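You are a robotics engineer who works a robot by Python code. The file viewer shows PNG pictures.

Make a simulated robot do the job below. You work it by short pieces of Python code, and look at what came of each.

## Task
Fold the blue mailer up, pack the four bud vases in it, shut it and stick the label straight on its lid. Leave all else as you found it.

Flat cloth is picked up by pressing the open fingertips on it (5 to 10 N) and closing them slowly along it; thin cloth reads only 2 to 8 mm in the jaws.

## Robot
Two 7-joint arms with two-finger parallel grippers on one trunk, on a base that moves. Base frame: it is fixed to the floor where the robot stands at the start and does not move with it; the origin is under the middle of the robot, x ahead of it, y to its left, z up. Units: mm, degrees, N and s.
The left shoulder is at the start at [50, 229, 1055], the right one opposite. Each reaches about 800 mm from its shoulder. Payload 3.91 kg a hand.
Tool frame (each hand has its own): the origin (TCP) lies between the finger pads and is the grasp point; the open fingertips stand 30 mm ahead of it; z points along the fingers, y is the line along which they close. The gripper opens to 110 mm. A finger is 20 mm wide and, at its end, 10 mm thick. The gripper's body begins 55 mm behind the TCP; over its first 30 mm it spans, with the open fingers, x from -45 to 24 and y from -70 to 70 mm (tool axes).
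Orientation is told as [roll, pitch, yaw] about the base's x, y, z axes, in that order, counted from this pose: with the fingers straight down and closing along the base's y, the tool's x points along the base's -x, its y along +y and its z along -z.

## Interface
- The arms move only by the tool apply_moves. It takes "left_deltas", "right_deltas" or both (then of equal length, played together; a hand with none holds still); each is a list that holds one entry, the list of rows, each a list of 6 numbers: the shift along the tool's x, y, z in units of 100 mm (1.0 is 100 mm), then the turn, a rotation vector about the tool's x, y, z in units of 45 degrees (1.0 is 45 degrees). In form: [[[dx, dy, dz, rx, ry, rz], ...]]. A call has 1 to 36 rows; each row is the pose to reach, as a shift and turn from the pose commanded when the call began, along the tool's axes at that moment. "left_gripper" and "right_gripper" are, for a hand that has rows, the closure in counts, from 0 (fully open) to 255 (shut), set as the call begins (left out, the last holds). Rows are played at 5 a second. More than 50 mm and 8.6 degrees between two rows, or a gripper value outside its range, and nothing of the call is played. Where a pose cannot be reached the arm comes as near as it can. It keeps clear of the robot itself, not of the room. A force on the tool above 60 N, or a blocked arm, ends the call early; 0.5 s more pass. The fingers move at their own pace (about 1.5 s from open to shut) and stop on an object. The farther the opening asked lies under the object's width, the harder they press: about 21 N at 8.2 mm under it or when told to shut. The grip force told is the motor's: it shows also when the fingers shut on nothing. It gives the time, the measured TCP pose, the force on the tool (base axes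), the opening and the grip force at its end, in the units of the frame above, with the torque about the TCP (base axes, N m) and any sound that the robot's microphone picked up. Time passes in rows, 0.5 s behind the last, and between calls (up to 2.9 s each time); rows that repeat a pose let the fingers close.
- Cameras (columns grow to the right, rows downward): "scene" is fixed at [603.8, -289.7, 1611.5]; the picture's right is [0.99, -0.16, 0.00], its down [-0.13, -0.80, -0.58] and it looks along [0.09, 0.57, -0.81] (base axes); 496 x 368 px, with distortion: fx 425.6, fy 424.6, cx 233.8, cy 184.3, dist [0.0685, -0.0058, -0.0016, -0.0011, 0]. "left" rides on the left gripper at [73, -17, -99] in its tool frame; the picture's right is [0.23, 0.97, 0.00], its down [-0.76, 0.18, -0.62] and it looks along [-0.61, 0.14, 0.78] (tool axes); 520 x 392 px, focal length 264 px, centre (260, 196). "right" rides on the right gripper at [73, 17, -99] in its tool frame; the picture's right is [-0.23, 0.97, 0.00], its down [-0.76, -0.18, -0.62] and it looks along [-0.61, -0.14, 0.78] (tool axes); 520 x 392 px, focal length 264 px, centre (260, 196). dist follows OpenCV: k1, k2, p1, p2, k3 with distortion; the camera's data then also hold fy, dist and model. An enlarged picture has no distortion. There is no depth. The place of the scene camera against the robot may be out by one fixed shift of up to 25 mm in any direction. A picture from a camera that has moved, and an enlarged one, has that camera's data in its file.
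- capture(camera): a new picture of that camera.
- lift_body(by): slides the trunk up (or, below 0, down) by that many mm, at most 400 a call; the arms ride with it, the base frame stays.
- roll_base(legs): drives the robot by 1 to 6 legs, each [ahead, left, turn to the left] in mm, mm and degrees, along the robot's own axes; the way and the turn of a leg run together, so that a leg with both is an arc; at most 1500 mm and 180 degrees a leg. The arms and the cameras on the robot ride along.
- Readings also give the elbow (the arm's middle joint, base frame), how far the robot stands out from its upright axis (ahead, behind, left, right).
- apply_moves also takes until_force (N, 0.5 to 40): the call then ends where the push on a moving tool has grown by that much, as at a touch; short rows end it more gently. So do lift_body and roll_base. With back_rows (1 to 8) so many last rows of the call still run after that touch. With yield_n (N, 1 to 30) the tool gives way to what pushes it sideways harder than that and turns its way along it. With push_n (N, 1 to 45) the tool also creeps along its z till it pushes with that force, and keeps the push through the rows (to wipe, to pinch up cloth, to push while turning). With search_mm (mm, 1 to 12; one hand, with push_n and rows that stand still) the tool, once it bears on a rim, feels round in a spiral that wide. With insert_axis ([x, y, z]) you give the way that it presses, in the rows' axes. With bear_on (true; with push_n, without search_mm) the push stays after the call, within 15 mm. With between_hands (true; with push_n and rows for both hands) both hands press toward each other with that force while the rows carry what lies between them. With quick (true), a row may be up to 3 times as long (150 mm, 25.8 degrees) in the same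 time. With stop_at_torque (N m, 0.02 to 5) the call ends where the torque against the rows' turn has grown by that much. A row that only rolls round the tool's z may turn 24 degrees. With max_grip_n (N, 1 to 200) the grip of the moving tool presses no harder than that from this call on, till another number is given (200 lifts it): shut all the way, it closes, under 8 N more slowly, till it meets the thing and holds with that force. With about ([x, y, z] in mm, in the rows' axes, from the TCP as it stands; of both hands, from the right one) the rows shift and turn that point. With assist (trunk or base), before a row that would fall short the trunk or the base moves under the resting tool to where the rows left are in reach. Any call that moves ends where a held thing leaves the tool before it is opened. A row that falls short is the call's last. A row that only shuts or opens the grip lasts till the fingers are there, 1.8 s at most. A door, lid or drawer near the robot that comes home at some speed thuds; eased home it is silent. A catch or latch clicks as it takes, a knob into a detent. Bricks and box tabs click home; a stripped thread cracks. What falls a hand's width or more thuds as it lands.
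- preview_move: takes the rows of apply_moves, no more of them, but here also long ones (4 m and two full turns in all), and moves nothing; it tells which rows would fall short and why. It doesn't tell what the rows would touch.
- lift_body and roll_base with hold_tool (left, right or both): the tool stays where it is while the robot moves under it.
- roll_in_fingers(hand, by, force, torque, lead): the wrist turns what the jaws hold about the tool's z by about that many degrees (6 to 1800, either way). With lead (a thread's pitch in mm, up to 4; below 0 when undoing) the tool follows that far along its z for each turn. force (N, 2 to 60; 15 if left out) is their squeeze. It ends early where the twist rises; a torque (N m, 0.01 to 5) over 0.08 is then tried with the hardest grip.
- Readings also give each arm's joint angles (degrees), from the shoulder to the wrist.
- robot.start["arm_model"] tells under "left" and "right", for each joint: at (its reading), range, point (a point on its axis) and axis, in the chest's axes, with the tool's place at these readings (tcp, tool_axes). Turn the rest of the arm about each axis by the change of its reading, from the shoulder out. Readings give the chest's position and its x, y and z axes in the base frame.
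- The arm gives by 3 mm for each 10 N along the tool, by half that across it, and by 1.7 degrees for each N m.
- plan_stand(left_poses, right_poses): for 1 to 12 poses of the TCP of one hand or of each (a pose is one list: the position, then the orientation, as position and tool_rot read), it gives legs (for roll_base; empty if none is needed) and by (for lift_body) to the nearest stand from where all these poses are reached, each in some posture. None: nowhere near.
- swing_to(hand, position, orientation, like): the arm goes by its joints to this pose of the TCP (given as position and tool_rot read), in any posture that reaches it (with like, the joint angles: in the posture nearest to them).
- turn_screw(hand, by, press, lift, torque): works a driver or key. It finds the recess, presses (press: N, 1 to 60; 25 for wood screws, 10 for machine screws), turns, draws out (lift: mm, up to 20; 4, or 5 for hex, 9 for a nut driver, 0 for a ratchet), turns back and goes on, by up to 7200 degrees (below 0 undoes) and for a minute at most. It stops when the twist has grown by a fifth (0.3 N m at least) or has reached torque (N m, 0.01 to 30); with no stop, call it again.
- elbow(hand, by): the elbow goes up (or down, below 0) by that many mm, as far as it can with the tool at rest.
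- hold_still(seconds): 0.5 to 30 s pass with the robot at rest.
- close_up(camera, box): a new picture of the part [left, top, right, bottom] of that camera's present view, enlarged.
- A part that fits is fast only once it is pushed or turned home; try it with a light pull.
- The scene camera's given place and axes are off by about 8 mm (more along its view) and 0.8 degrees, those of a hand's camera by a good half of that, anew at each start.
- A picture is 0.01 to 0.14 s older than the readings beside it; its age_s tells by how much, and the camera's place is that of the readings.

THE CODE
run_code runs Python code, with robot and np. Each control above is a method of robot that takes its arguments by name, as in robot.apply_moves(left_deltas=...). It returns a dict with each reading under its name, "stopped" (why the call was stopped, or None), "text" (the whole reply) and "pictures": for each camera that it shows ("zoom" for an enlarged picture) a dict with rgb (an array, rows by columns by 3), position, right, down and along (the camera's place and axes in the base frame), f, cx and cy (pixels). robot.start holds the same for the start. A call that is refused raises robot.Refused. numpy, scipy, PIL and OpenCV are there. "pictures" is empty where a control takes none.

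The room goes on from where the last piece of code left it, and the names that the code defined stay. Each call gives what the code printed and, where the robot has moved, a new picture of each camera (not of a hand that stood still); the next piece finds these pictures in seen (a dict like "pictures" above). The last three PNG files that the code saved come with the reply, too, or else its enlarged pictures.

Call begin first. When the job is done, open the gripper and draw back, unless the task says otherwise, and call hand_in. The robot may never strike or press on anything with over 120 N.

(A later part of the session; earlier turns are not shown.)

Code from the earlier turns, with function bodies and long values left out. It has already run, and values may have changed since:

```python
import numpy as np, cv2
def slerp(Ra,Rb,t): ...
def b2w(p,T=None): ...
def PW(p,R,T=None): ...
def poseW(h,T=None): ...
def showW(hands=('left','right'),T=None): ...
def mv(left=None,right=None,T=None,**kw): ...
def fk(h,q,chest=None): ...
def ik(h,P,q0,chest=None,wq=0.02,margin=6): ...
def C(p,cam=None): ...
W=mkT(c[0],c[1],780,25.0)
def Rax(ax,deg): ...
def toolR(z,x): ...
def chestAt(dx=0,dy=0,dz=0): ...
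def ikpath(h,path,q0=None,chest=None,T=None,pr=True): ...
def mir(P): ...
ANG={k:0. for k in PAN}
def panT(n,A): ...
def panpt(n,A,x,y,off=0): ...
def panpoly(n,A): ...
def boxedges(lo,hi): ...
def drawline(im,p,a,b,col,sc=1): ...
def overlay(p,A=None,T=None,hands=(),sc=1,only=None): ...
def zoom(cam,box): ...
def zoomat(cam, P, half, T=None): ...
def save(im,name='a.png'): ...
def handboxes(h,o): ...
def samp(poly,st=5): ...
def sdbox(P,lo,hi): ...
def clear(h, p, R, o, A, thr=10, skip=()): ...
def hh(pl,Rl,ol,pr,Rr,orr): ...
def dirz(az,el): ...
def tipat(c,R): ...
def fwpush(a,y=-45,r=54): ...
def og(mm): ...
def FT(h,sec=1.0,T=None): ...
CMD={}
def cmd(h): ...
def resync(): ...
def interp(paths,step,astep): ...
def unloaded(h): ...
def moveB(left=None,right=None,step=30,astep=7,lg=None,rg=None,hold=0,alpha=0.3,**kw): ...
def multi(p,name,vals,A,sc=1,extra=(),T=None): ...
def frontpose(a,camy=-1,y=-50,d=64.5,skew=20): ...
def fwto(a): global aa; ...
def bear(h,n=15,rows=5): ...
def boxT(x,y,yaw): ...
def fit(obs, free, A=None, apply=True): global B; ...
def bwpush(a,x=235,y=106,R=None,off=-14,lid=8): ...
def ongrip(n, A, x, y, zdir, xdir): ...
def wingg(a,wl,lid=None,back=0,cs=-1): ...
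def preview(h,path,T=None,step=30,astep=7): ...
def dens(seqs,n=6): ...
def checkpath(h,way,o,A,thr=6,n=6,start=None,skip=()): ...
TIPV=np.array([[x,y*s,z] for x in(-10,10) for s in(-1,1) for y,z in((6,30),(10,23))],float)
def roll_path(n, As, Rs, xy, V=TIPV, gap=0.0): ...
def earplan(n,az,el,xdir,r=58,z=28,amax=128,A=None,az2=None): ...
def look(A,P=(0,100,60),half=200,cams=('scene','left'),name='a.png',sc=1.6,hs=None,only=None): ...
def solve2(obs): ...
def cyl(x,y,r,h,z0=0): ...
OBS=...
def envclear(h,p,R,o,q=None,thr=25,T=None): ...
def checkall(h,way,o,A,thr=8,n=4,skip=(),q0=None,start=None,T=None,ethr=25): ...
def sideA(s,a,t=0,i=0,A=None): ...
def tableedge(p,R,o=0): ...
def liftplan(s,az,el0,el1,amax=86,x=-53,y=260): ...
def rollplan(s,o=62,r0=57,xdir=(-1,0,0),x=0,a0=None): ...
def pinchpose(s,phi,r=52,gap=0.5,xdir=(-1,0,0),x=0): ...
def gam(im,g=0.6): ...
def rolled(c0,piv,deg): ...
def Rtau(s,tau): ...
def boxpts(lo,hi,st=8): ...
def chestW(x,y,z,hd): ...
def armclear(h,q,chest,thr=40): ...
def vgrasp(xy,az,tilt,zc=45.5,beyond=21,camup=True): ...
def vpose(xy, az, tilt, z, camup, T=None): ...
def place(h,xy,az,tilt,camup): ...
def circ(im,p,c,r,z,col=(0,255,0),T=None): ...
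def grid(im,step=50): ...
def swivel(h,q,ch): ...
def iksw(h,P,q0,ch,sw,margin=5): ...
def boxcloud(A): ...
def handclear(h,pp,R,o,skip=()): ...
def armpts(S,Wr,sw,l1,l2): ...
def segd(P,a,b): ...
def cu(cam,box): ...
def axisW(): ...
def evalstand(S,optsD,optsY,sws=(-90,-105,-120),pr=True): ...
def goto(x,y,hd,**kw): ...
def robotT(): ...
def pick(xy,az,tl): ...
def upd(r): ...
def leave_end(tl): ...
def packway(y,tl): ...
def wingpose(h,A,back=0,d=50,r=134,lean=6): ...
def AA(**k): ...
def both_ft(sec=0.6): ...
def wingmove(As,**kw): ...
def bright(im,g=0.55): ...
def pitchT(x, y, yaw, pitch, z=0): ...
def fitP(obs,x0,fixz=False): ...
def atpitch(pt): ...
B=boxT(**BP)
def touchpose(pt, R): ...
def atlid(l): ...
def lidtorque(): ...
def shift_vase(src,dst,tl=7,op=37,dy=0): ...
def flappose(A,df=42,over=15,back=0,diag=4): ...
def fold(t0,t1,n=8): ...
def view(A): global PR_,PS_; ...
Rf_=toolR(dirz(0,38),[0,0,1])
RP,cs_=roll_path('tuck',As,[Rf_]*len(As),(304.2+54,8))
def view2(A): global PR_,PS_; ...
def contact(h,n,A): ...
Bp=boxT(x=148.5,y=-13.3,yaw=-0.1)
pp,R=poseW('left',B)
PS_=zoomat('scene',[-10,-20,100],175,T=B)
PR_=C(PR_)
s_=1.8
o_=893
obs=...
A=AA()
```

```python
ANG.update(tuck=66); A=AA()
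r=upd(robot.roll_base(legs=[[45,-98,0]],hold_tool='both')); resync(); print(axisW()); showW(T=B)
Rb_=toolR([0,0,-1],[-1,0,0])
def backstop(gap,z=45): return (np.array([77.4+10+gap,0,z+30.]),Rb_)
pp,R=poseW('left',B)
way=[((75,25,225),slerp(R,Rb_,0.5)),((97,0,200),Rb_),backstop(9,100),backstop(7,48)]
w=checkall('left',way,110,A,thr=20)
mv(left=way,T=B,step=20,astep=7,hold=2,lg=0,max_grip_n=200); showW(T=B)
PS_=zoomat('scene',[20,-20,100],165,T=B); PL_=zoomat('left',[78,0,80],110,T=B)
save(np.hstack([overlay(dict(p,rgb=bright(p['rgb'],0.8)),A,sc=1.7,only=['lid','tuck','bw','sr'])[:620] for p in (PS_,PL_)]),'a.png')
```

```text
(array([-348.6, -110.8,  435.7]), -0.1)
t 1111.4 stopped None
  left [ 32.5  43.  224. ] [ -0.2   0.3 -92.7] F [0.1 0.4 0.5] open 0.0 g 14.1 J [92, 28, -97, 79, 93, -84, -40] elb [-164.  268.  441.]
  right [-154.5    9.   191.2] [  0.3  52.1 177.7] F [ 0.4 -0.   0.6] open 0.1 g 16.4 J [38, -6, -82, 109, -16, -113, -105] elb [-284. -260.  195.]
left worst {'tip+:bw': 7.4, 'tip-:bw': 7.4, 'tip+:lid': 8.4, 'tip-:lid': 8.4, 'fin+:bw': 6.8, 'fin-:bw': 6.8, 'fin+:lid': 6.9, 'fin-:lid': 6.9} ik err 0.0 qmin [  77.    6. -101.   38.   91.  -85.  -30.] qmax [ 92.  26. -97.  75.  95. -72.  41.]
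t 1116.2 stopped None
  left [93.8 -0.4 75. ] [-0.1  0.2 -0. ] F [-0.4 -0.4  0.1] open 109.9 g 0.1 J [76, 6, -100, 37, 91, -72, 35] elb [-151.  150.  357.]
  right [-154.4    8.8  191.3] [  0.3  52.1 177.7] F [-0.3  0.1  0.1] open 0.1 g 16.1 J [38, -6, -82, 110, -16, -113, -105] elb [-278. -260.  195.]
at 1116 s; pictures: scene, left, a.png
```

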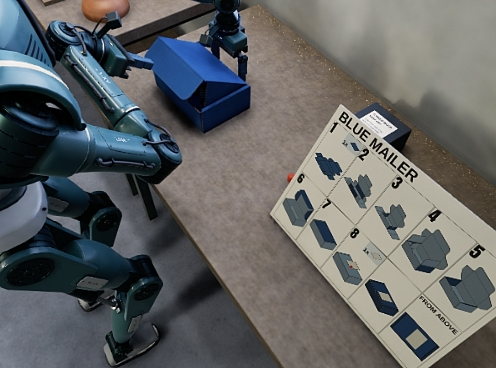

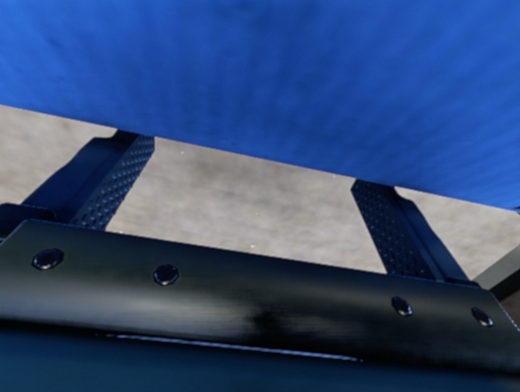

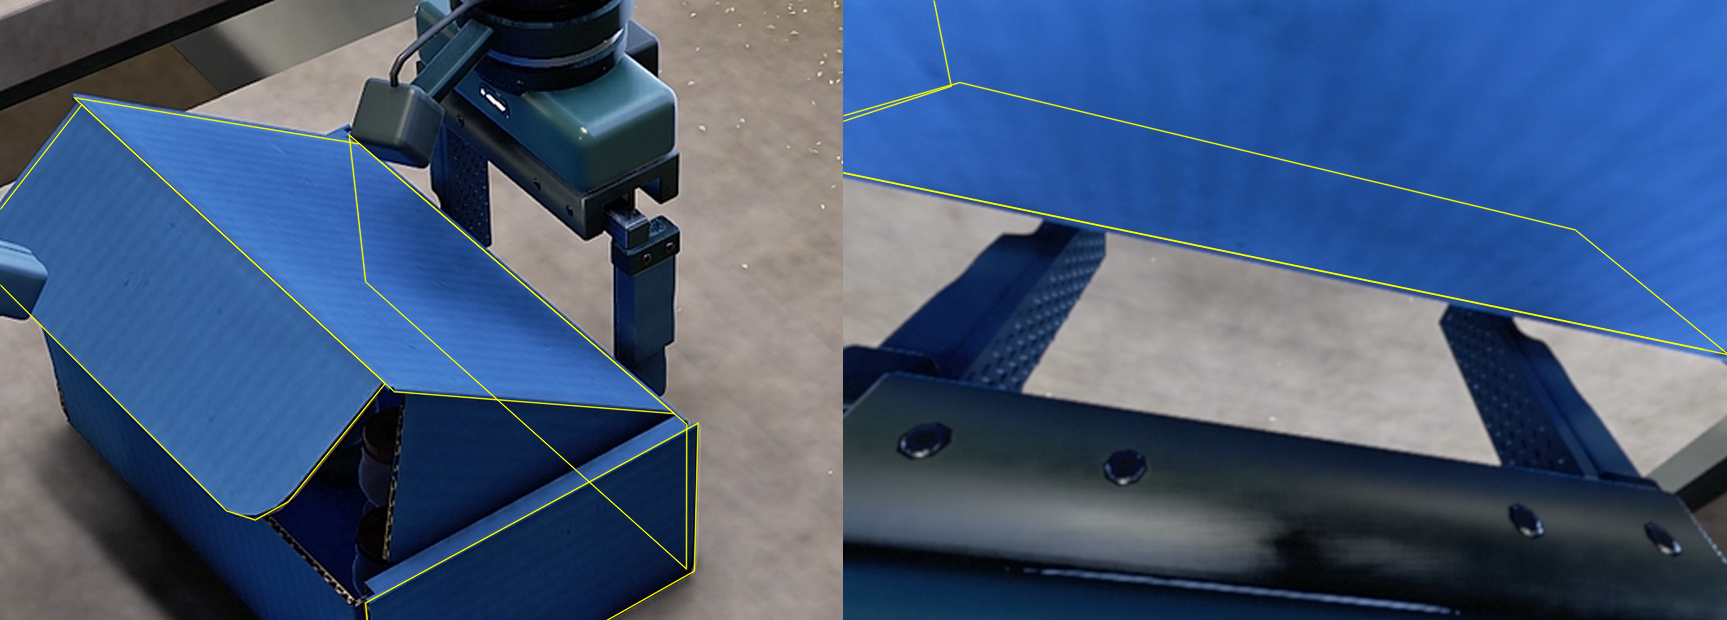

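```python
mv(left=[backstop(0.3,48)],T=B,step=1.5,hold=2); print(both_ft())
L0=ANG['lid']
As=[AA(tuck=t) for t in np.linspace(66,107,15)]
RP,cs_=roll_path('tuck',As,[Rf_]*len(As),(304.2+55,0)); print((cs_[[0,-1]]-[304.2,0]).round(0))
nf=panT('tuck',A)[:3,2]
mv(right=[(RP[0][0]-10*nf,Rf_)],T=B,step=8,hold=1); mv(right=[RP[0]],T=B,step=3,hold=1); print(both_ft())
for i0,i1 in ((1,6),(6,11),(11,15)):
    r=mv(right=RP[i0:i1],T=B,step=1.6,hold=1); print(round(As[i1-1]['tuck']),both_ft())
    if np.linalg.norm(r['right_force'])>11: break
A=As[i1-1]; showW(T=B); view2(A)
```

```text
{'left': (array([0.1, 0.1, 0.3]), array([-0.01, -0.03,  0.01])), 'right': (array([ 0.1,  0.2, -0.1]), array([-0.01,  0.  ,  0.04]))}
[[55.  0.]
 [35.  0.]]
{'left': (array([-0.2,  0. ,  0.1]), array([-0.02,  0.02,  0.03])), 'right': (array([-0.6,  0.6,  0.7]), array([ 0.01,  0.02, -0.01]))}
81 {'left': (array([0.6, 0. , 0.3]), array([ 0.  , -0.04,  0.  ])), 'right': (array([-1.7, -0.3,  1. ]), array([ 0.  ,  0.  , -0.01]))}
95 {'left': (array([ 2.6, -0.4,  0.4]), array([-0.01, -0.02,  0.06])), 'right': (array([-3.4,  0.1,  1.7]), array([ 0.01,  0.03, -0.01]))}
107 {'left': (array([ 2.8, -0.2,  0.1]), array([0.02, 0.04, 0.03])), 'right': (array([-3.9,  0.5,  2. ]), array([ 0.02, -0.  , -0.04]))}
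t 1130.0 stopped None
  left [88.8  0.3 76.7] [-0.2  0.1 -0.1] F [ 2.5 -0.8  0.2] open 109.9 g 0.0 J [77, 8, -100, 41, 90, -72, 37] elb [-150.  157.  361.]
  right [-93.6  -4.8 135.8] [ -0.4  52.  179.9] F [-5.   0.1  1.7] open 0.1 g 17.0 J [39, 1, -80, 101, -12, -96, -104] elb [-275. -299.  191.]
at 1130 s; pictures: scene, right, left, a.png
```

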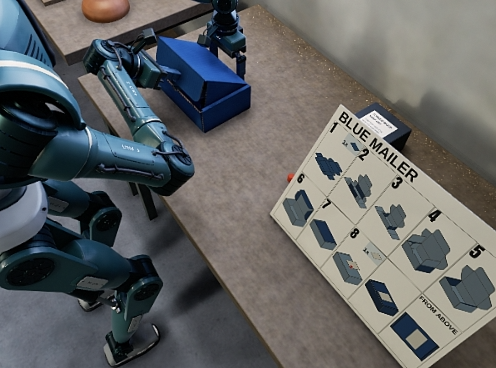

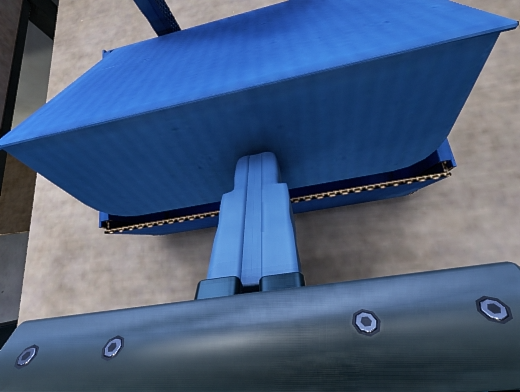

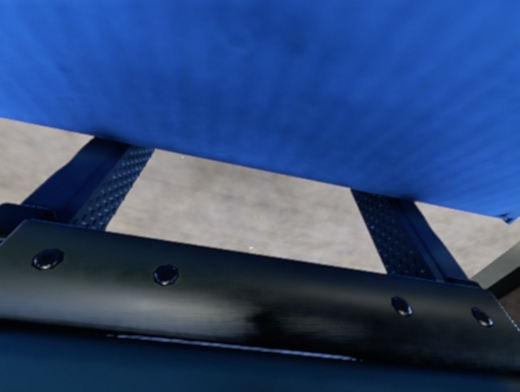

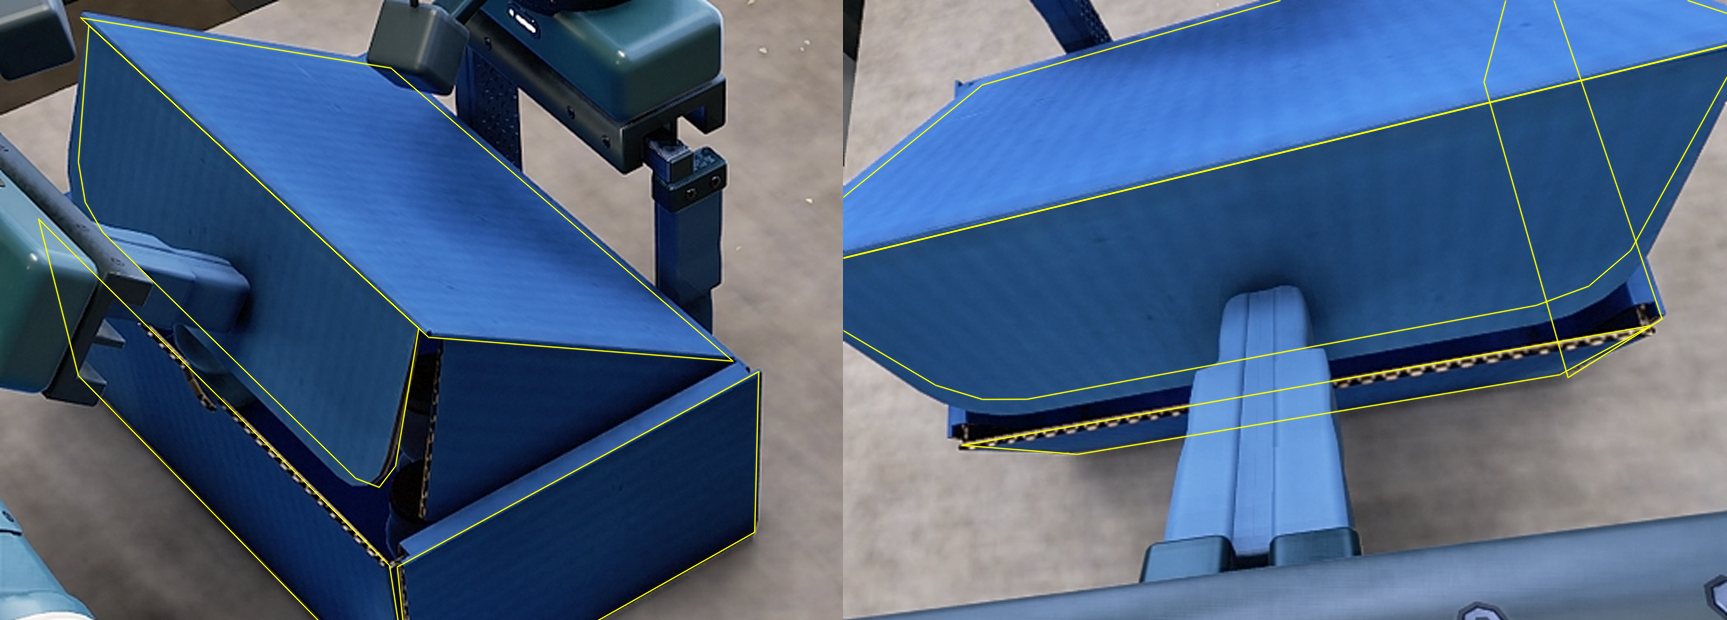

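```python
As2=As+[AA(tuck=107.5-2.5*max(0,(l-63)/5),lid=l) for l in np.linspace(L0+0.5,68,22)]
RP2,cs_=roll_path('tuck',As2,[Rf_]*len(As2),(304.2+55,0))
print(clear('right',*RP2[-1],0,As2[-1],12,skip=('tuck',)),panpt('tuck',As2[-1],376,0,-1.2).round(1))
for i0,i1 in ((15,23),(23,30),(30,37)):
    r=mv(right=RP2[i0:i1],T=B,step=1.6,hold=1); print(round(As2[i1-1]['lid'],1),both_ft())
    if np.linalg.norm(r['right_force'])>11: break
A=As2[i1-1]; showW(T=B); view2(A)
```

```text
{'tip+:fw': 2.3, 'tip-:fw': 2.3} [-73.    0.   61.4]
61.0 {'left': (array([ 3.1, -0.1,  0. ]), array([ 0.03,  0.02, -0.01])), 'right': (array([-2.7,  0.5,  2.4]), array([-0.02, -0.04,  0.07]))}
64.5 {'left': (array([2.9, 0.1, 0.2]), array([0.05, 0.01, 0.04])), 'right': (array([-3.3,  1.3,  2.1]), array([-0.01, -0.05,  0.04]))}
68.0 {'left': (array([2.7, 0.2, 0.4]), array([-0.03, -0.01,  0.05])), 'right': (array([-2.1, -0.3,  1.7]), array([ 0.02, -0.03,  0.01]))}
t 1137.5 stopped None
  left [88.7  0.4 76.7] [-0.2  0.1 -0.1] F [ 2.  -0.6  0.9] open 109.9 g 0.0 J [77, 8, -100, 41, 90, -72, 37] elb [-150.  157.  361.]
  right [-98.8  -6.  109.3] [   0.5   51.8 -179.7] F [-2.5 -0.5  1.1] open 0.1 g 16.3 J [37, 1, -82, 99, -14, -93, -101] elb [-286. -302.  185.]
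at 1138 s; pictures: scene, right, a.png
```

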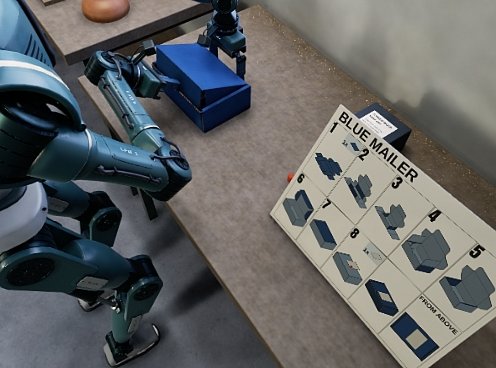

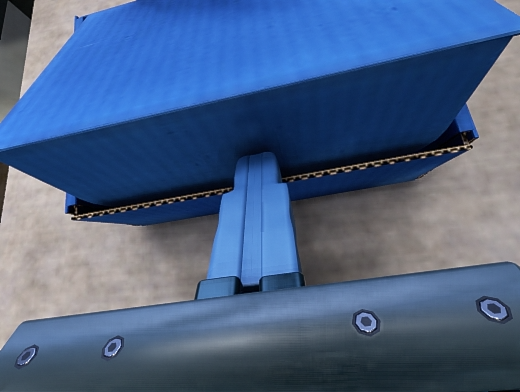

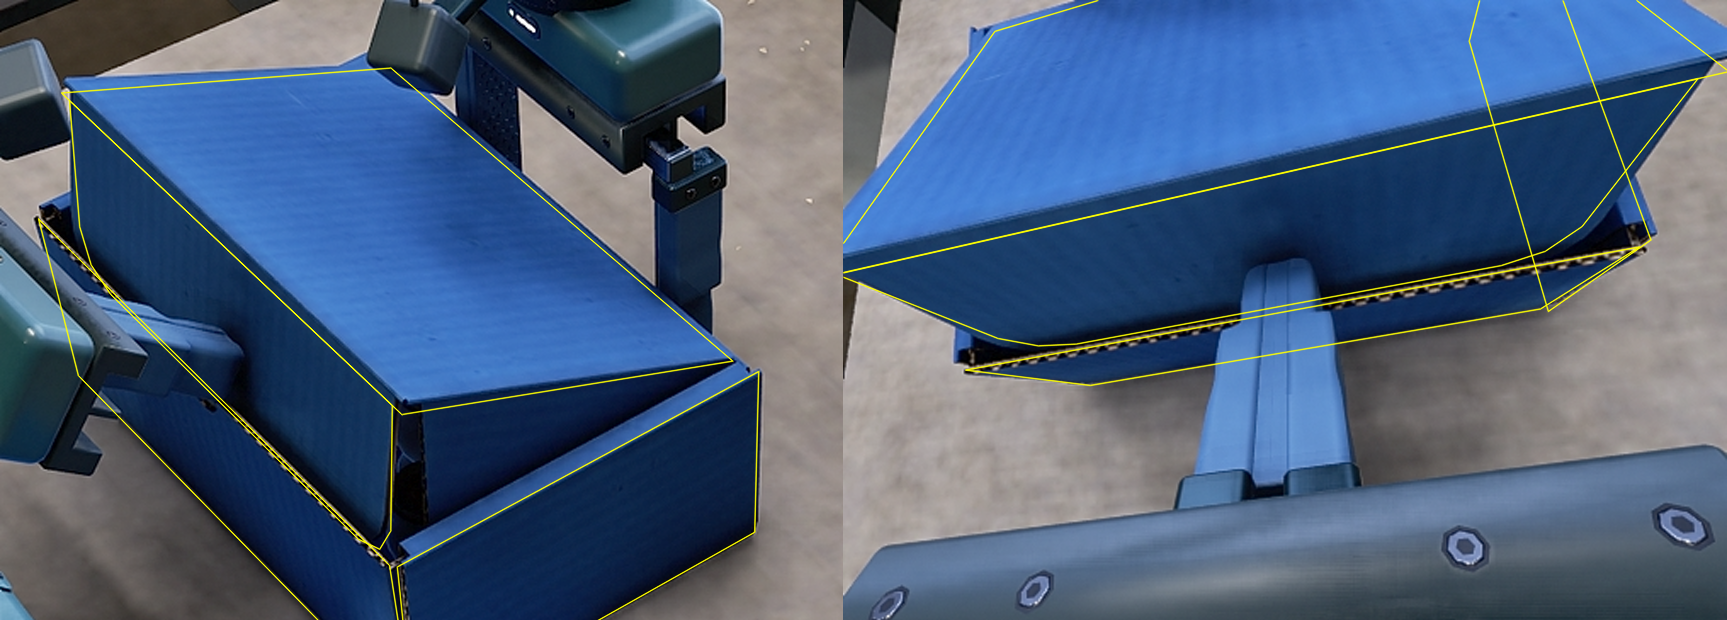

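```python
pp,R=poseW('right',B)
mv(right=[(pp+[-5,0,-0.3],R)],T=B,step=1,hold=1); print(both_ft())
mv(right=[(pp+[-10,0,2],R),(pp+[-30,0,16],R)],T=B,step=4,hold=2); print(both_ft())
A=AA(lid=66,tuck=99); view2(A)
```

```text
{'left': (array([ 0. ,  0.1, -0.1]), array([ 0.04, -0.01,  0.01])), 'right': (array([0.3, 0.1, 0. ]), array([-0.03,  0.  ,  0.01]))}
{'left': (array([ 0.4, -0.3,  0.1]), array([ 0.  , -0.01,  0.03])), 'right': (array([-0.3,  0. , -0.1]), array([0.  , 0.03, 0.  ]))}
at 1143 s; pictures: scene, right, a.png
```

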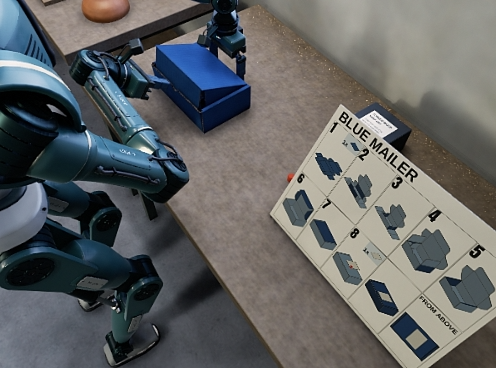

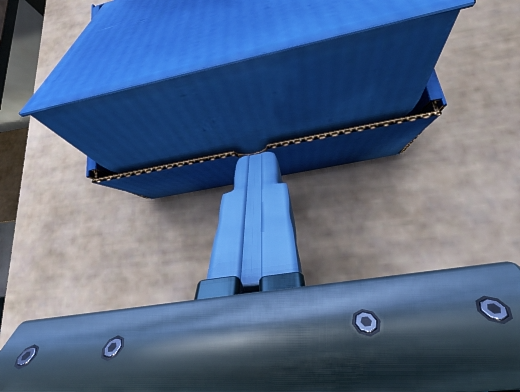

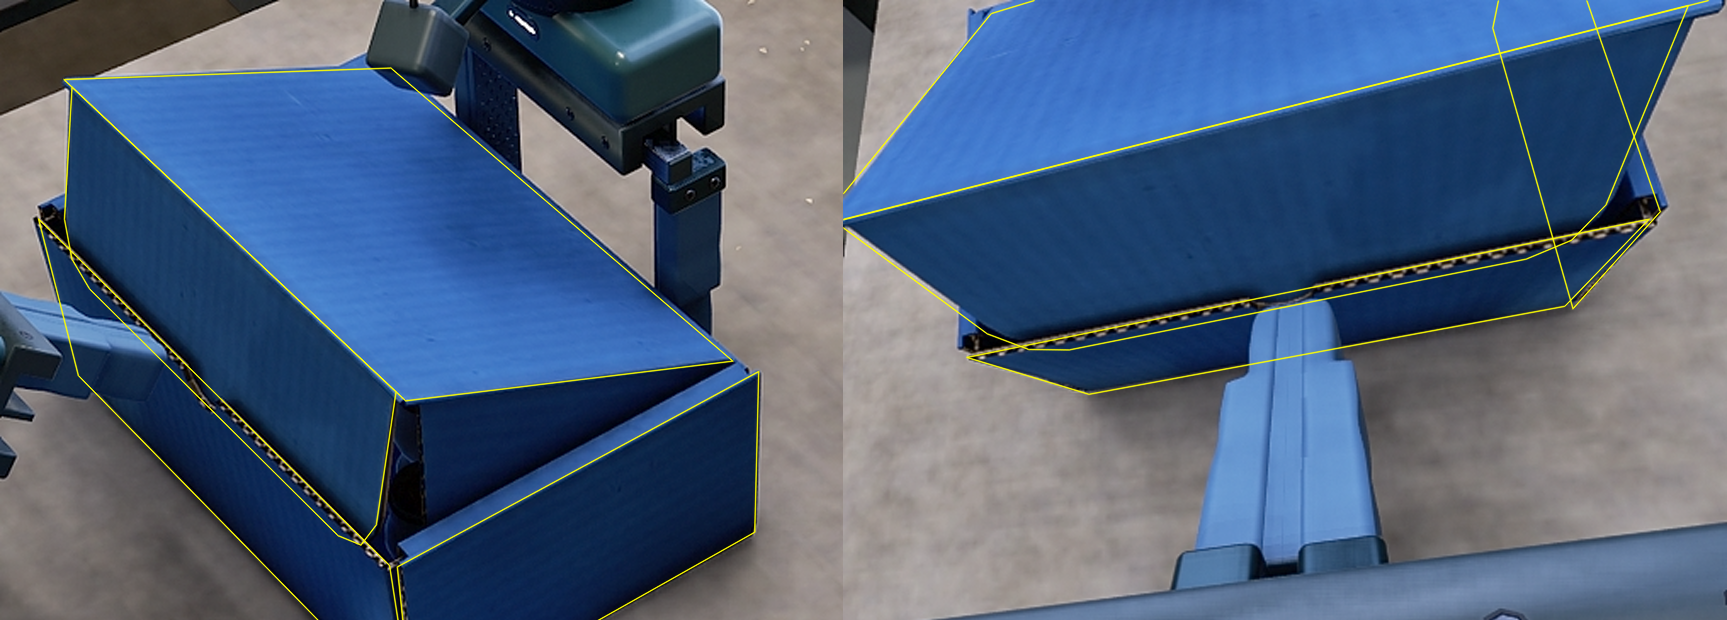

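```python
ANG.update(lid=66,tuck=100); A=AA()
mv(right=[((-132,-80,140),Rf_),((-110,-200,160),toolR(dirz(8,38),[0,0,1]))],T=B,step=20,hold=1)
mv(left=[backstop(5,48),backstop(8,110),((60,0,215),Rb_),((-25,0,200),Rb_)],T=B,step=18,hold=1,lg=og(80))
As3=[AA(lid=l) for l in np.linspace(66,91,26)]
RL3,cs_=roll_path('lid',As3,[Rb_]*len(As3),(154.7+125,6)); RL3=[(np.array([p_[0],0,p_[2]]),R_) for p_,R_ in RL3]
print(RL3[0][0].round(1),RL3[-1][0].round(1),(cs_[[0,-1],0]-154.7).round(0))
mv(left=[(RL3[0][0]+[0,0,10],Rb_)],T=B,step=10,hold=1)
for i0,i1 in ((0,7),(7,13),(13,19)):
    r=mv(left=RL3[i0:i1],T=B,step=2.2,hold=1,until_force=8); print(round(As3[i1-1]['lid'],1),both_ft())
    if r['stopped']: break
A=AA(lid=As3[i1-1]['lid'],tuck=92); showW(T=B)
PS_=zoomat('scene',[-10,-40,70],150,T=B); PL_=zoomat('left',[-70,0,80],130,T=B)
save(np.hstack([overlay(dict(p,rgb=bright(p['rgb'],0.8)),A,sc=1.7,only=['lid','fw','sr'])[:620] for p in (PS_,PL_)]),'a.png')
```

```text
[-29.4   0.  159. ] [-39.7   0.  106.6] [125. 105.]
72.0 {'left': (array([ 0.5, -1. ,  2.3]), array([ 0.09,  0.06, -0.01])), 'right': (array([-0.2,  0. ,  0.1]), array([ 0.01,  0.02, -0.01]))}
78.0 {'left': (array([0.7, 0.3, 1.8]), array([ 0.05,  0.04, -0.02])), 'right': (array([0.1, 0.1, 0.1]), array([-0.02,  0.01,  0.  ]))}
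84.0 {'left': (array([-0.1,  0.3,  1.5]), array([0.09, 0.04, 0.02])), 'right': (array([ 0. , -0.3,  0. ]), array([ 0.03, -0.  ,  0.01]))}
t 1157.8 stopped None
  left [-39.3   0.  120.9] [-0.1  0.2  0.1] F [-0.2  0.3  2.1] open 80.2 g 0.1 J [82, 27, -102, 90, 82, -74, 68] elb [-163.  259.  394.]
  right [-110.8 -199.8  159.6] [   0.    51.7 -172.1] F [0.4 0.3 0.6] open 0.1 g 16.4 J [38, 43, -75, 133, -1, -80, -108] elb [-329. -512.  255.]
at 1158 s; pictures: scene, right, left, a.png
```

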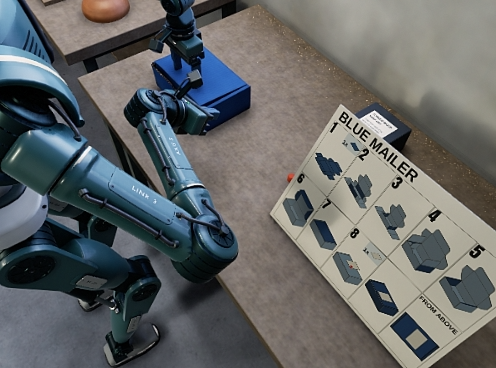

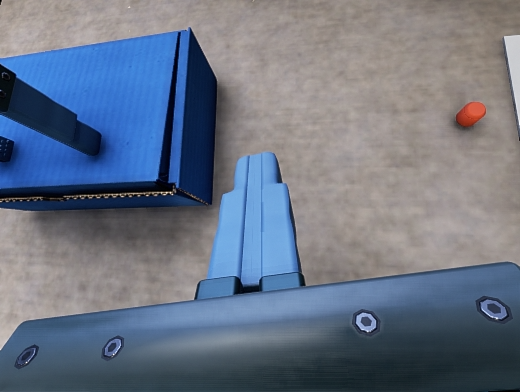

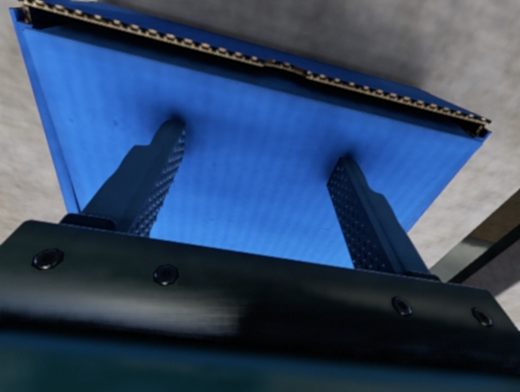

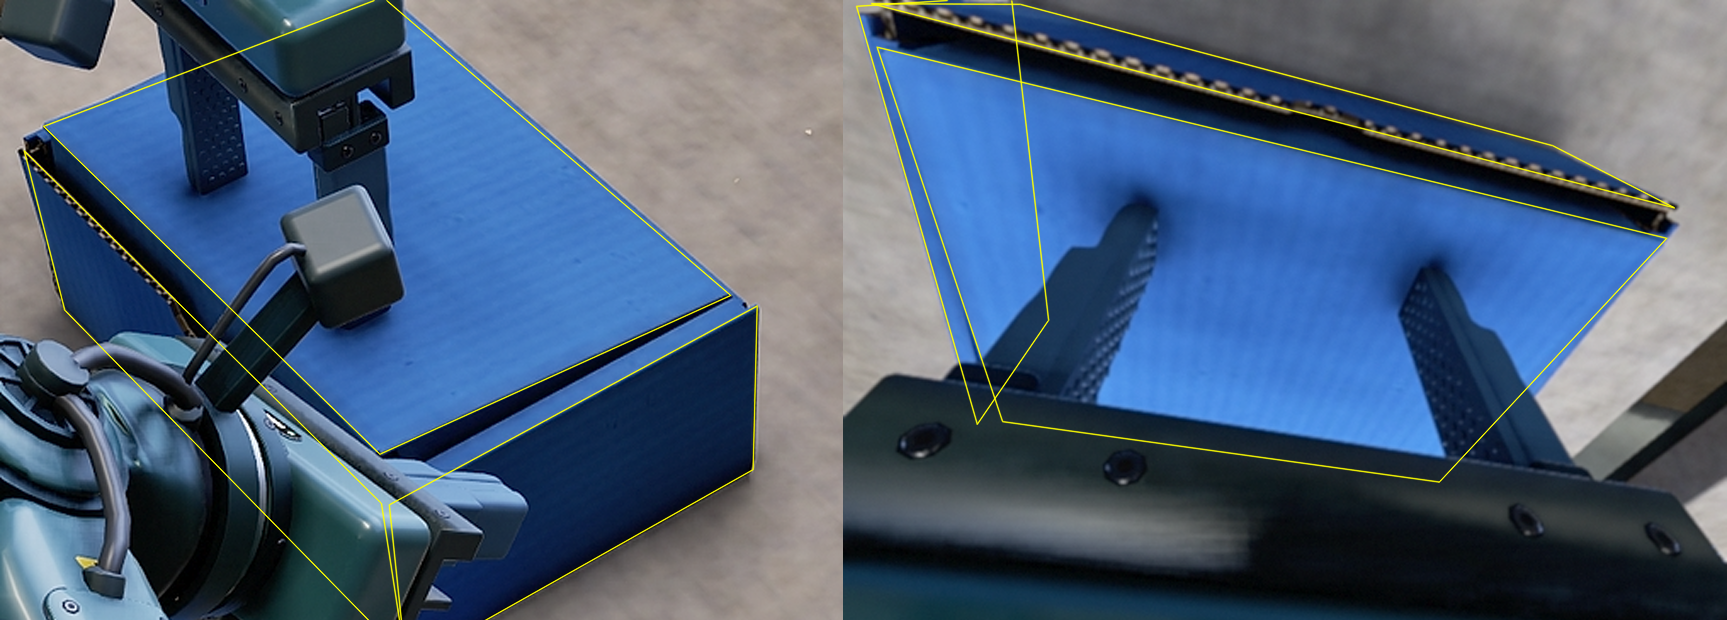

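```python
r=mv(left=RL3[19:]+[(RL3[-1][0]+[0,0,-5],Rb_)],T=B,step=1.2,until_force=5); showW(('left',),T=B); print(both_ft())
pp,R=poseW('left',B); print('lid top z under fingers',round(pp[2]-30,1))
upd(robot.hold_still(seconds=3))
print(both_ft())
for dz in (1.5,3,5,8):
    mv(left=[(pp+[0,0,dz],R)],T=B,step=1,hold=2); print(dz,both_ft()['left'],round(poseW('left',B)[0][2]-30,1))
mv(left=[(pp+[0,0,60],R)],T=B,step=15,hold=2)
A=AA(lid=89,tuck=90)
PS_=zoomat('scene',[-10,-40,70],150,T=B); PL_=zoomat('left',[-50,0,80],140,T=B); PR_=zoomat('right',[-40,-90,80],80,T=B)
save(np.hstack([overlay(dict(p,rgb=bright(p['rgb'],0.8)),A,sc=1.7,only=['lid'])[:620] for p in (PS_,PL_)]),'a.png'); save(cv2.resize(bright(PR_['rgb'],0.7),None,fx=1.7,fy=1.7),'b.png')
```

```text
!! stopped in row 17 (left hand): the force on the tool changed by as much as was asked; the commanded pose now lies on the row's line, as far along as the tool got
t 1161.6 stopped stopped in row 17 (left hand): the force on the tool changed by as much as was asked; the commanded pose now lies on the row's line, as far along as the tool got
  left [-38.9   0.5 108.3] [ 0.1 -0.3 -0. ] F [-0.2  1.1  1.4] open 79.6 g 0.0 J [81, 26, -104, 90, 81, -72, 69] elb [-164.  259.  391.]
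{'left': (array([-0.3,  0.7,  0.8]), array([-0.06, -0.01,  0.  ])), 'right': (array([-0., -0.,  0.]), array([ 0.04,  0.03, -0.01]))}
lid top z under fingers 78.3
{'left': (array([-0.1,  0.1,  0.3]), array([-0.02, -0.01, -0.03])), 'right': (array([-0.1, -0.2,  0.1]), array([0.01, 0.02, 0.02]))}
1.5 (array([0.1, 0.2, 0. ]), array([-0.  , -0.02,  0.01])) 79.5
3 (array([0.1, 0.1, 0.4]), array([0.01, 0.  , 0.02])) 81.2
5 (array([-0.1,  0.2,  0.1]), array([-0.03,  0.01, -0.02])) 82.9
8 (array([-0.1, -0.3, -0.3]), array([-0.01, -0.  ,  0.02])) 86.6
at 1174 s; pictures: scene, left, a.png, b.png
```

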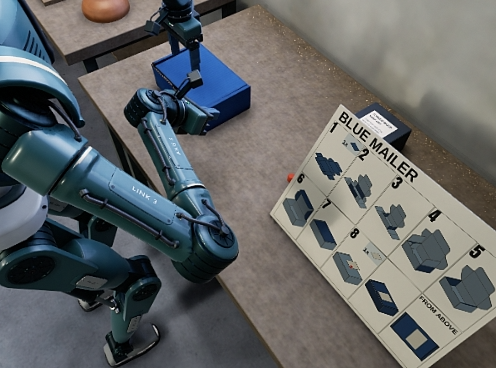

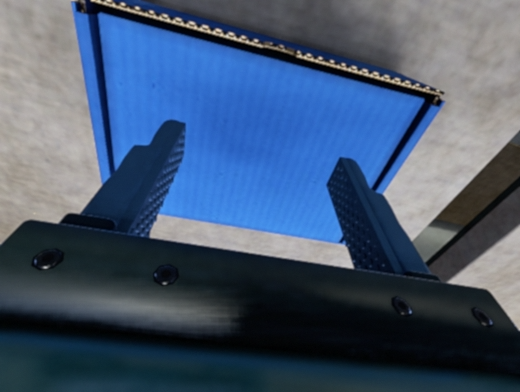

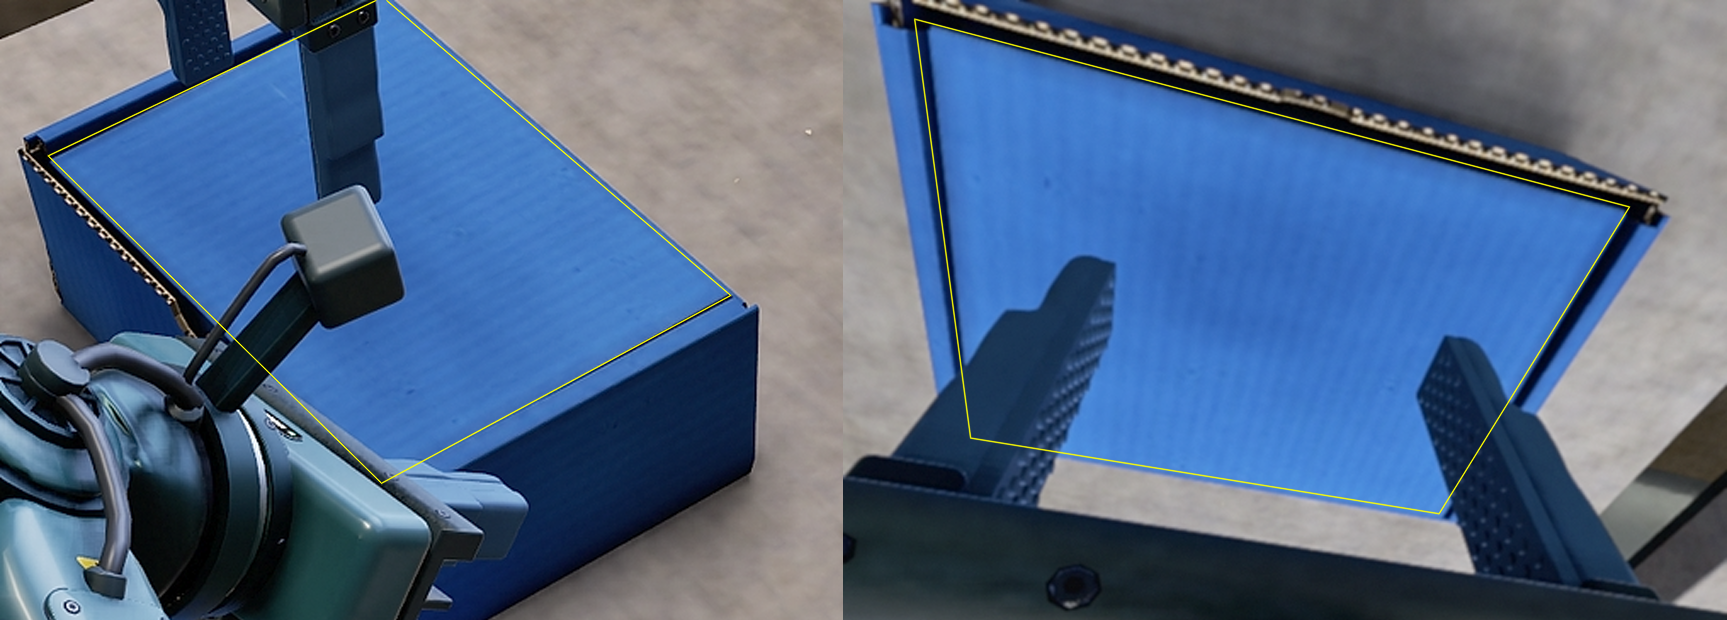

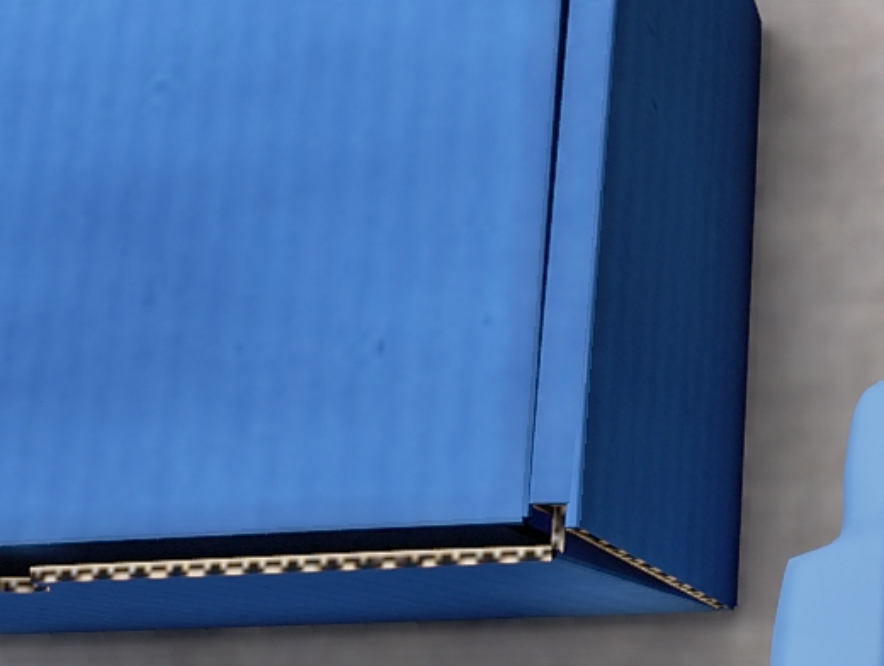

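```python
ANG.update(lid=90.5,tuck=88)
z1=zoom('scene',[325,235,405,295]); z2=zoom('scene',[350,265,430,325]); z3=zoom('scene',[375,296,465,363])
save(np.hstack([cv2.resize(z['rgb'],None,fx=1.3,fy=1.3,interpolation=cv2.INTER_CUBIC)[:475] for z in (z1,z2,z3)]),'a.png')
# rectify on the sheet's plane
def sheetview(p,y0,y1,s0,s1,res=4):
    e=np.array([147.,0,262]); e/=np.linalg.norm(e); ys=np.arange(y0,y1,-1/res); ss=np.arange(s1,s0,-1/res)
    Y,S_=np.meshgrid(ys,ss); P=np.array([76.,0,3])+S_[...,None]*e+Y[...,None]*np.array([0,1.,0])
    Pb=P.reshape(-1,3)@W[:3,:3].T+W[:3,3]; d=Pb-np.array(p['position']); z=d@np.array(p['along'])
    u=(d@np.array(p['right']))/z*p['f']+p['cx']; v=(d@np.array(p['down']))/z*p['f']+p['cy']
    return cv2.remap(np.ascontiguousarray(p['rgb']),u.reshape(Y.shape).astype(np.float32),v.reshape(Y.shape).astype(np.float32),cv2.INTER_CUBIC)
save(np.hstack([sheetview(z2,-675,-775,10,110,7),sheetview(z3,-755,-855,10,110,7)]),'b.png')
```

```text
at 1174 s; pictures: a.png, b.png
```

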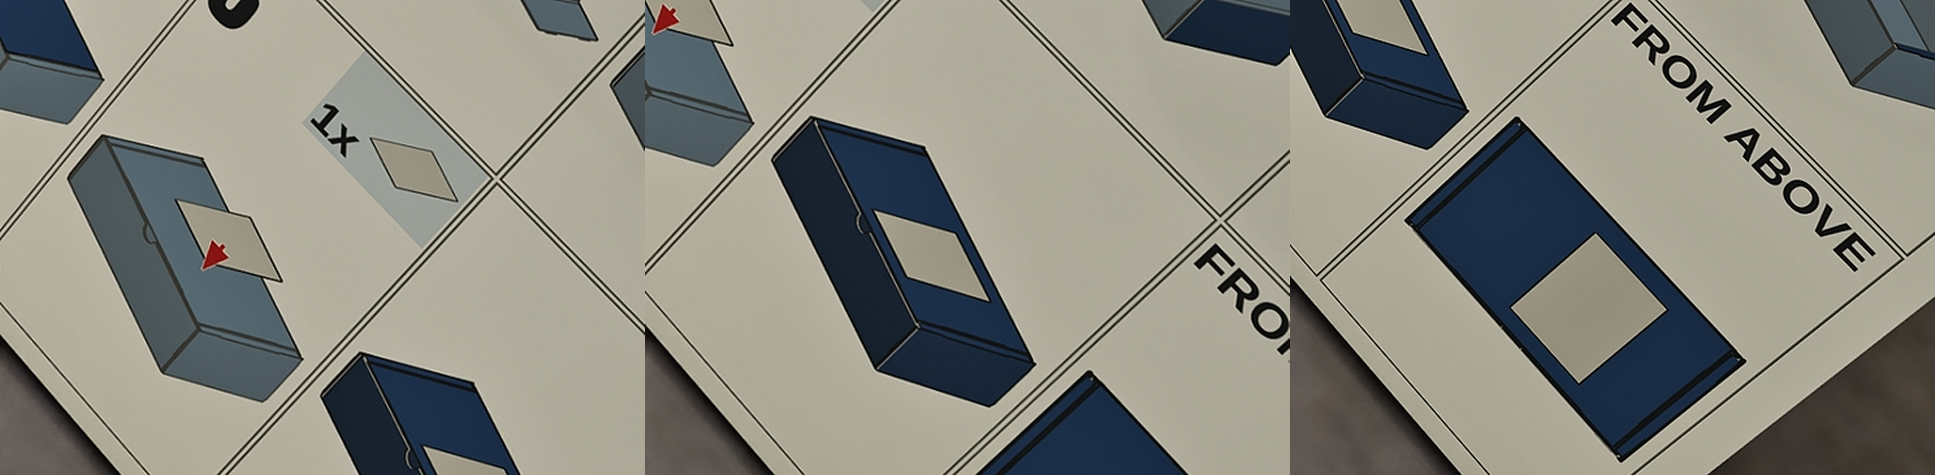

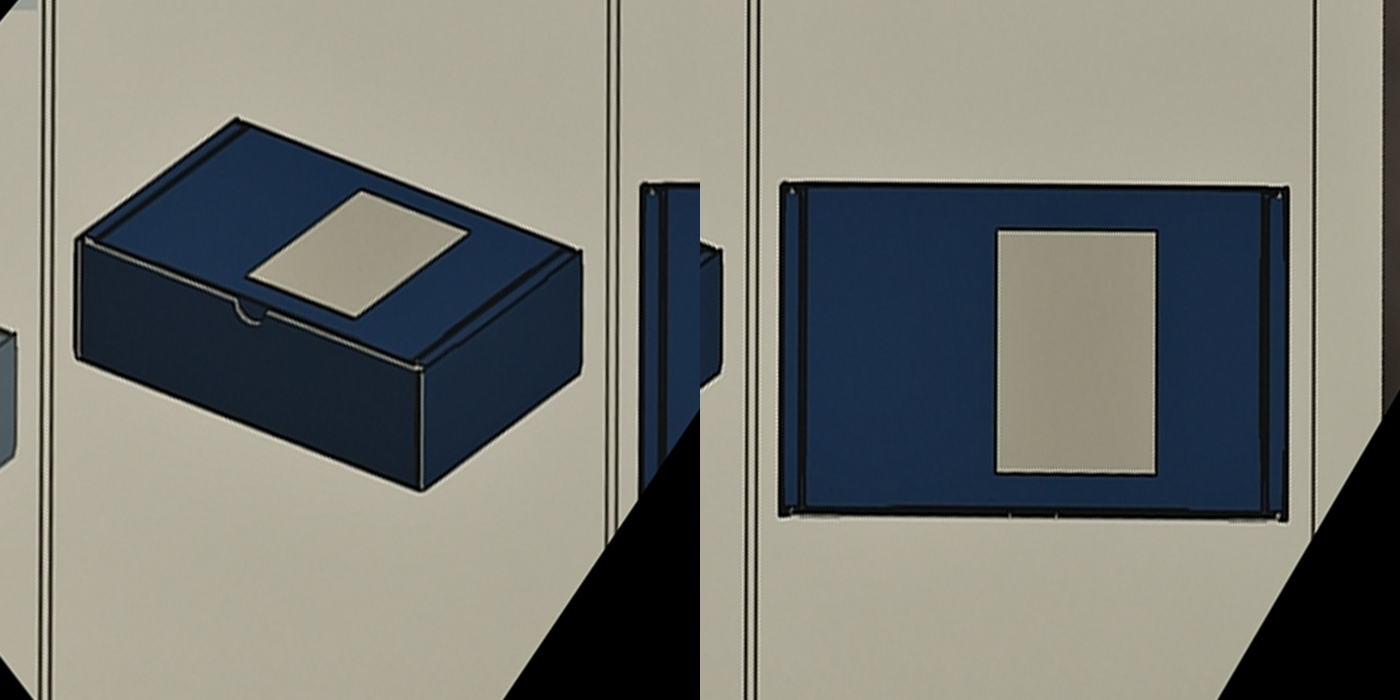

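```python
OBS['box']=boxcloud(ANG); OBS.pop('dark',None)
def labpose(az,tipx=341,y=-402,z=75.5,back=0):
    d=dirz(az,0); R=toolR(d,np.cross([0,0,1.],d)); return np.array([tipx,y,z])-(30+back)*d,R
for az in (-12,-18,-25):
    print('az',az,handclear('left',*labpose(az),14,('label','disp')),handclear('left',*labpose(az,back=45),14,('label','disp')))
    for ay_,cz in ((-400,340),(-440,340),(-440,400)):
        ch=chestW(-345,ay_,cz,0); out=[]
        for bk in (50,0):
            for sw in (-85,-110):
                q,e=iksw('left',PW(*labpose(az,back=bk)),[50,35,-90,90,-30,-60,10],ch,sw); pts=b2w(fk('left',q,ch)[2]); out.append((round(e),armclear('left',q,ch,50),round(pts[3][2])))
        print('   ',ay_,cz,q.round(0).astype(int),out)
```

```text
az -12 ('wrist:knob', 3.5) ('body:knob', -11.0)
    -400 340 [ 54  12 -83  67 -47 -46  20] [(0, {'fore:sheet': 47.6}, 218), (0, {'fore:sheet': 47.6}, 152), (0, {'fore:sheet': 31.1, 'fore:knob': 25.5}, 216), (0, {'fore:sheet': 31.1, 'fore:knob': 25.6}, 160)]
    -440 340 [ 52  18 -80  72 -48 -44  20] [(0, {'fore:sheet': 47.6}, 218), (0, {'fore:sheet': 47.6}, 150), (0, {'fore:sheet': 31.1, 'fore:knob': 25.5}, 217), (0, {'fore:sheet': 31.1, 'fore:knob': 25.6}, 157)]
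    -440 400 [ 48  13 -82  59 -61 -43  33] [(0, {'fore:sheet': 47.6}, 245), (0, {'fore:sheet': 47.6}, 190), (0, {'fore:sheet': 31.1, 'fore:knob': 25.5}, 244), (0, {'fore:sheet': 31.1, 'fore:knob': 25.5}, 198)]
az -18 ('wrist:knob', 3.5) ('body:knob', 6.0)
    -400 340 [ 53  15 -81  68 -51 -39  23] [(0, {}, 218), (0, {}, 151), (0, {'fore:knob': 33.1}, 216), (0, {'fore:knob': 33.1}, 159)]
    -440 340 [ 51  21 -78  72 -53 -36  24] [(0, {}, 218), (0, {}, 149), (0, {'fore:knob': 33.1}, 217), (0, {'fore:knob': 33.1}, 157)]
    -440 400 [ 48  16 -80  59 -69 -35  40] [(0, {}, 245), (0, {}, 190), (0, {'fore:knob': 33.1}, 244), (0, {'fore:knob': 33.1}, 198)]
az -25 ('wrist:knob', 4.2) ('block:knob', 21.9)
    -400 340 [ 52  18 -79  68 -60 -29  30] [(0, {'fore:box': 44.0}, 218), (0, {'fore:box': 40.7}, 151), (0, {'fore:knob': 46.5}, 216), (0, {'fore:knob': 46.5, 'fore:box': 40.9}, 159)]
    -440 340 [ 50  23 -76  71 -63 -26  33] [(0, {'fore:box': 49.5}, 218), (0, {'fore:box': 49.2}, 150), (0, {'fore:knob': 46.5}, 217), (0, {'fore:knob': 46.5, 'fore:box': 48.2}, 157)]
    -440 400 [ 47  18 -77  58 -85 -28  53] [(0, {}, 245), (0, {}, 190), (0, {'fore:knob': 46.5}, 244), (0, {'fore:knob': 46.5}, 198)]
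at 1174 s; pictures: none, as the robot has not moved
```

```python
T=robotT(); print(poseW('right',T)[0].round(0),poseW('left',T)[0].round(0))
wr_=[((370,-230,215),toolR(dirz(20,55),[0,1,0.3])),((300,-400,230),toolR(dirz(40,75),[-0.6,-0.8,0]))]
# right hand: from camera-up round to camera outward, as it will be for pressing
Rr0=poseW('right',T)[1]
wr_=[((390,-200,215),toolR(dirz(10,52),[0.3,-0.6,0.7])),((350,-330,230),toolR(dirz(30,75),[0.2,-1,0])),((300,-400,230),toolR([0,0,-1],[0,-1,0]))]
checkall('right',wr_,0,ANG,thr=25,T=T)
Rl0=poseW('left',T)[1]
wl_=[((470,150,230),slerp(Rl0,labpose(-30)[1],0.4)),((520,130,250),slerp(Rl0,labpose(-30)[1],0.8)),((540,110,250),labpose(-30)[1])]
checkall('left',wl_,20,ANG,thr=25,T=T)
preview('right',wr_,T=T); preview('left',wl_,T=T)
```

```text
[ 407. -106.  160.] [470.  96. 168.]
right worst {} ik err 0.0 qmin [  28.   46.  -68.  128.    6.  -84. -100.] qmax [ 36. 101. -34. 142.  92. -72. -59.]
left worst {} ik err 0.0 qmin [  90.   30. -139.  102.  -46.  -81.   49.] qmax [ 100.   39. -102.  126.   77.  -59.   67.]
18 every row is in reach
23 every row is in reach
at 1174 s; pictures: scene
```

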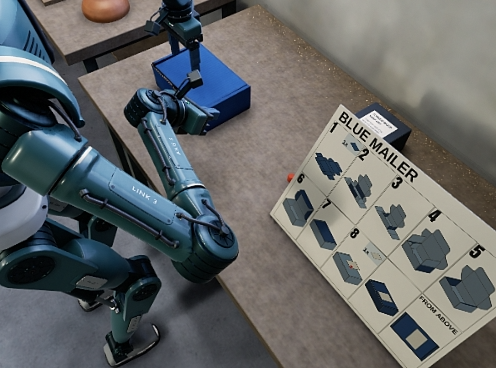

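```python
mv(right=wr_,T=T,step=28,astep=7,hold=1)
upd(robot.elbow(hand='left',by=-70)); CMD.pop('left',None)
mv(left=wl_,T=T,step=25,astep=6,hold=1,lg=og(16)); showW()
goto(-345,-425,0); showW()
mv(left=[(labpose(-30,back=70)[0]+[0,0,160],labpose(-30)[1])],step=25,hold=1)
upd(robot.lift_body(by=-80)); resync(); print(axisW()); showW()
```

```text
t 1184.7 stopped None
  left [189.3  -1.7 248.5] [  89.6   -0.2 -119.8] F [ 1.  -0.2  0.3] open 15.6 g 0.0 J [81, 47, -117, 112, -48, -48, 39] elb [-81. 336. 400.]
  right [ -52.  -508.9  229.9] [ 0.4  0.1 89.6] F [-0.  -0.3  0.1] open 0.1 g 16.5 J [23, 103, -34, 128, 93, -75, -58] elb [-308. -643.  496.]
(array([-345.8, -425.1,  439.9]), -0.1) [570.0, 295.0, 515.0, 601.0]
t 1187.9 stopped None
  left [ 194.2 -314.5  248.1] [ 8.980e+01 -1.000e-01 -1.196e+02] F [ 0.4 -0.2  0. ] open 15.6 g 0.1 J [81, 47, -117, 112, -48, -48, 39] elb [-74.  17. 400.]
  right [ -47.5 -825.3  231.3] [ 0.4 -0.  89.6] F [-0.4  0.3  0.4] open 0.1 g 16.4 J [23, 103, -34, 128, 93, -75, -58] elb [-306. -963.  499.]
(array([-346.5, -425.7,  362.5]), -0.1)
t 1190.6 stopped None
  left [ 255.6 -353.   156.5] [  89.8   -0.2 -120.2] F [-0.1  0.4  0.1] open 15.6 g 0.1 J [79, 36, -114, 95, -48, -44, 44] elb [-39. -28. 308.]
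  right [ -46.9 -824.5  151.4] [ 0.4  0.1 89.6] F [ 1.4 -0.9  0. ] open 0.1 g 16.0 J [23, 102, -34, 128, 93, -75, -58] elb [-305. -960.  425.]
at 1191 s; pictures: scene, right, left
```

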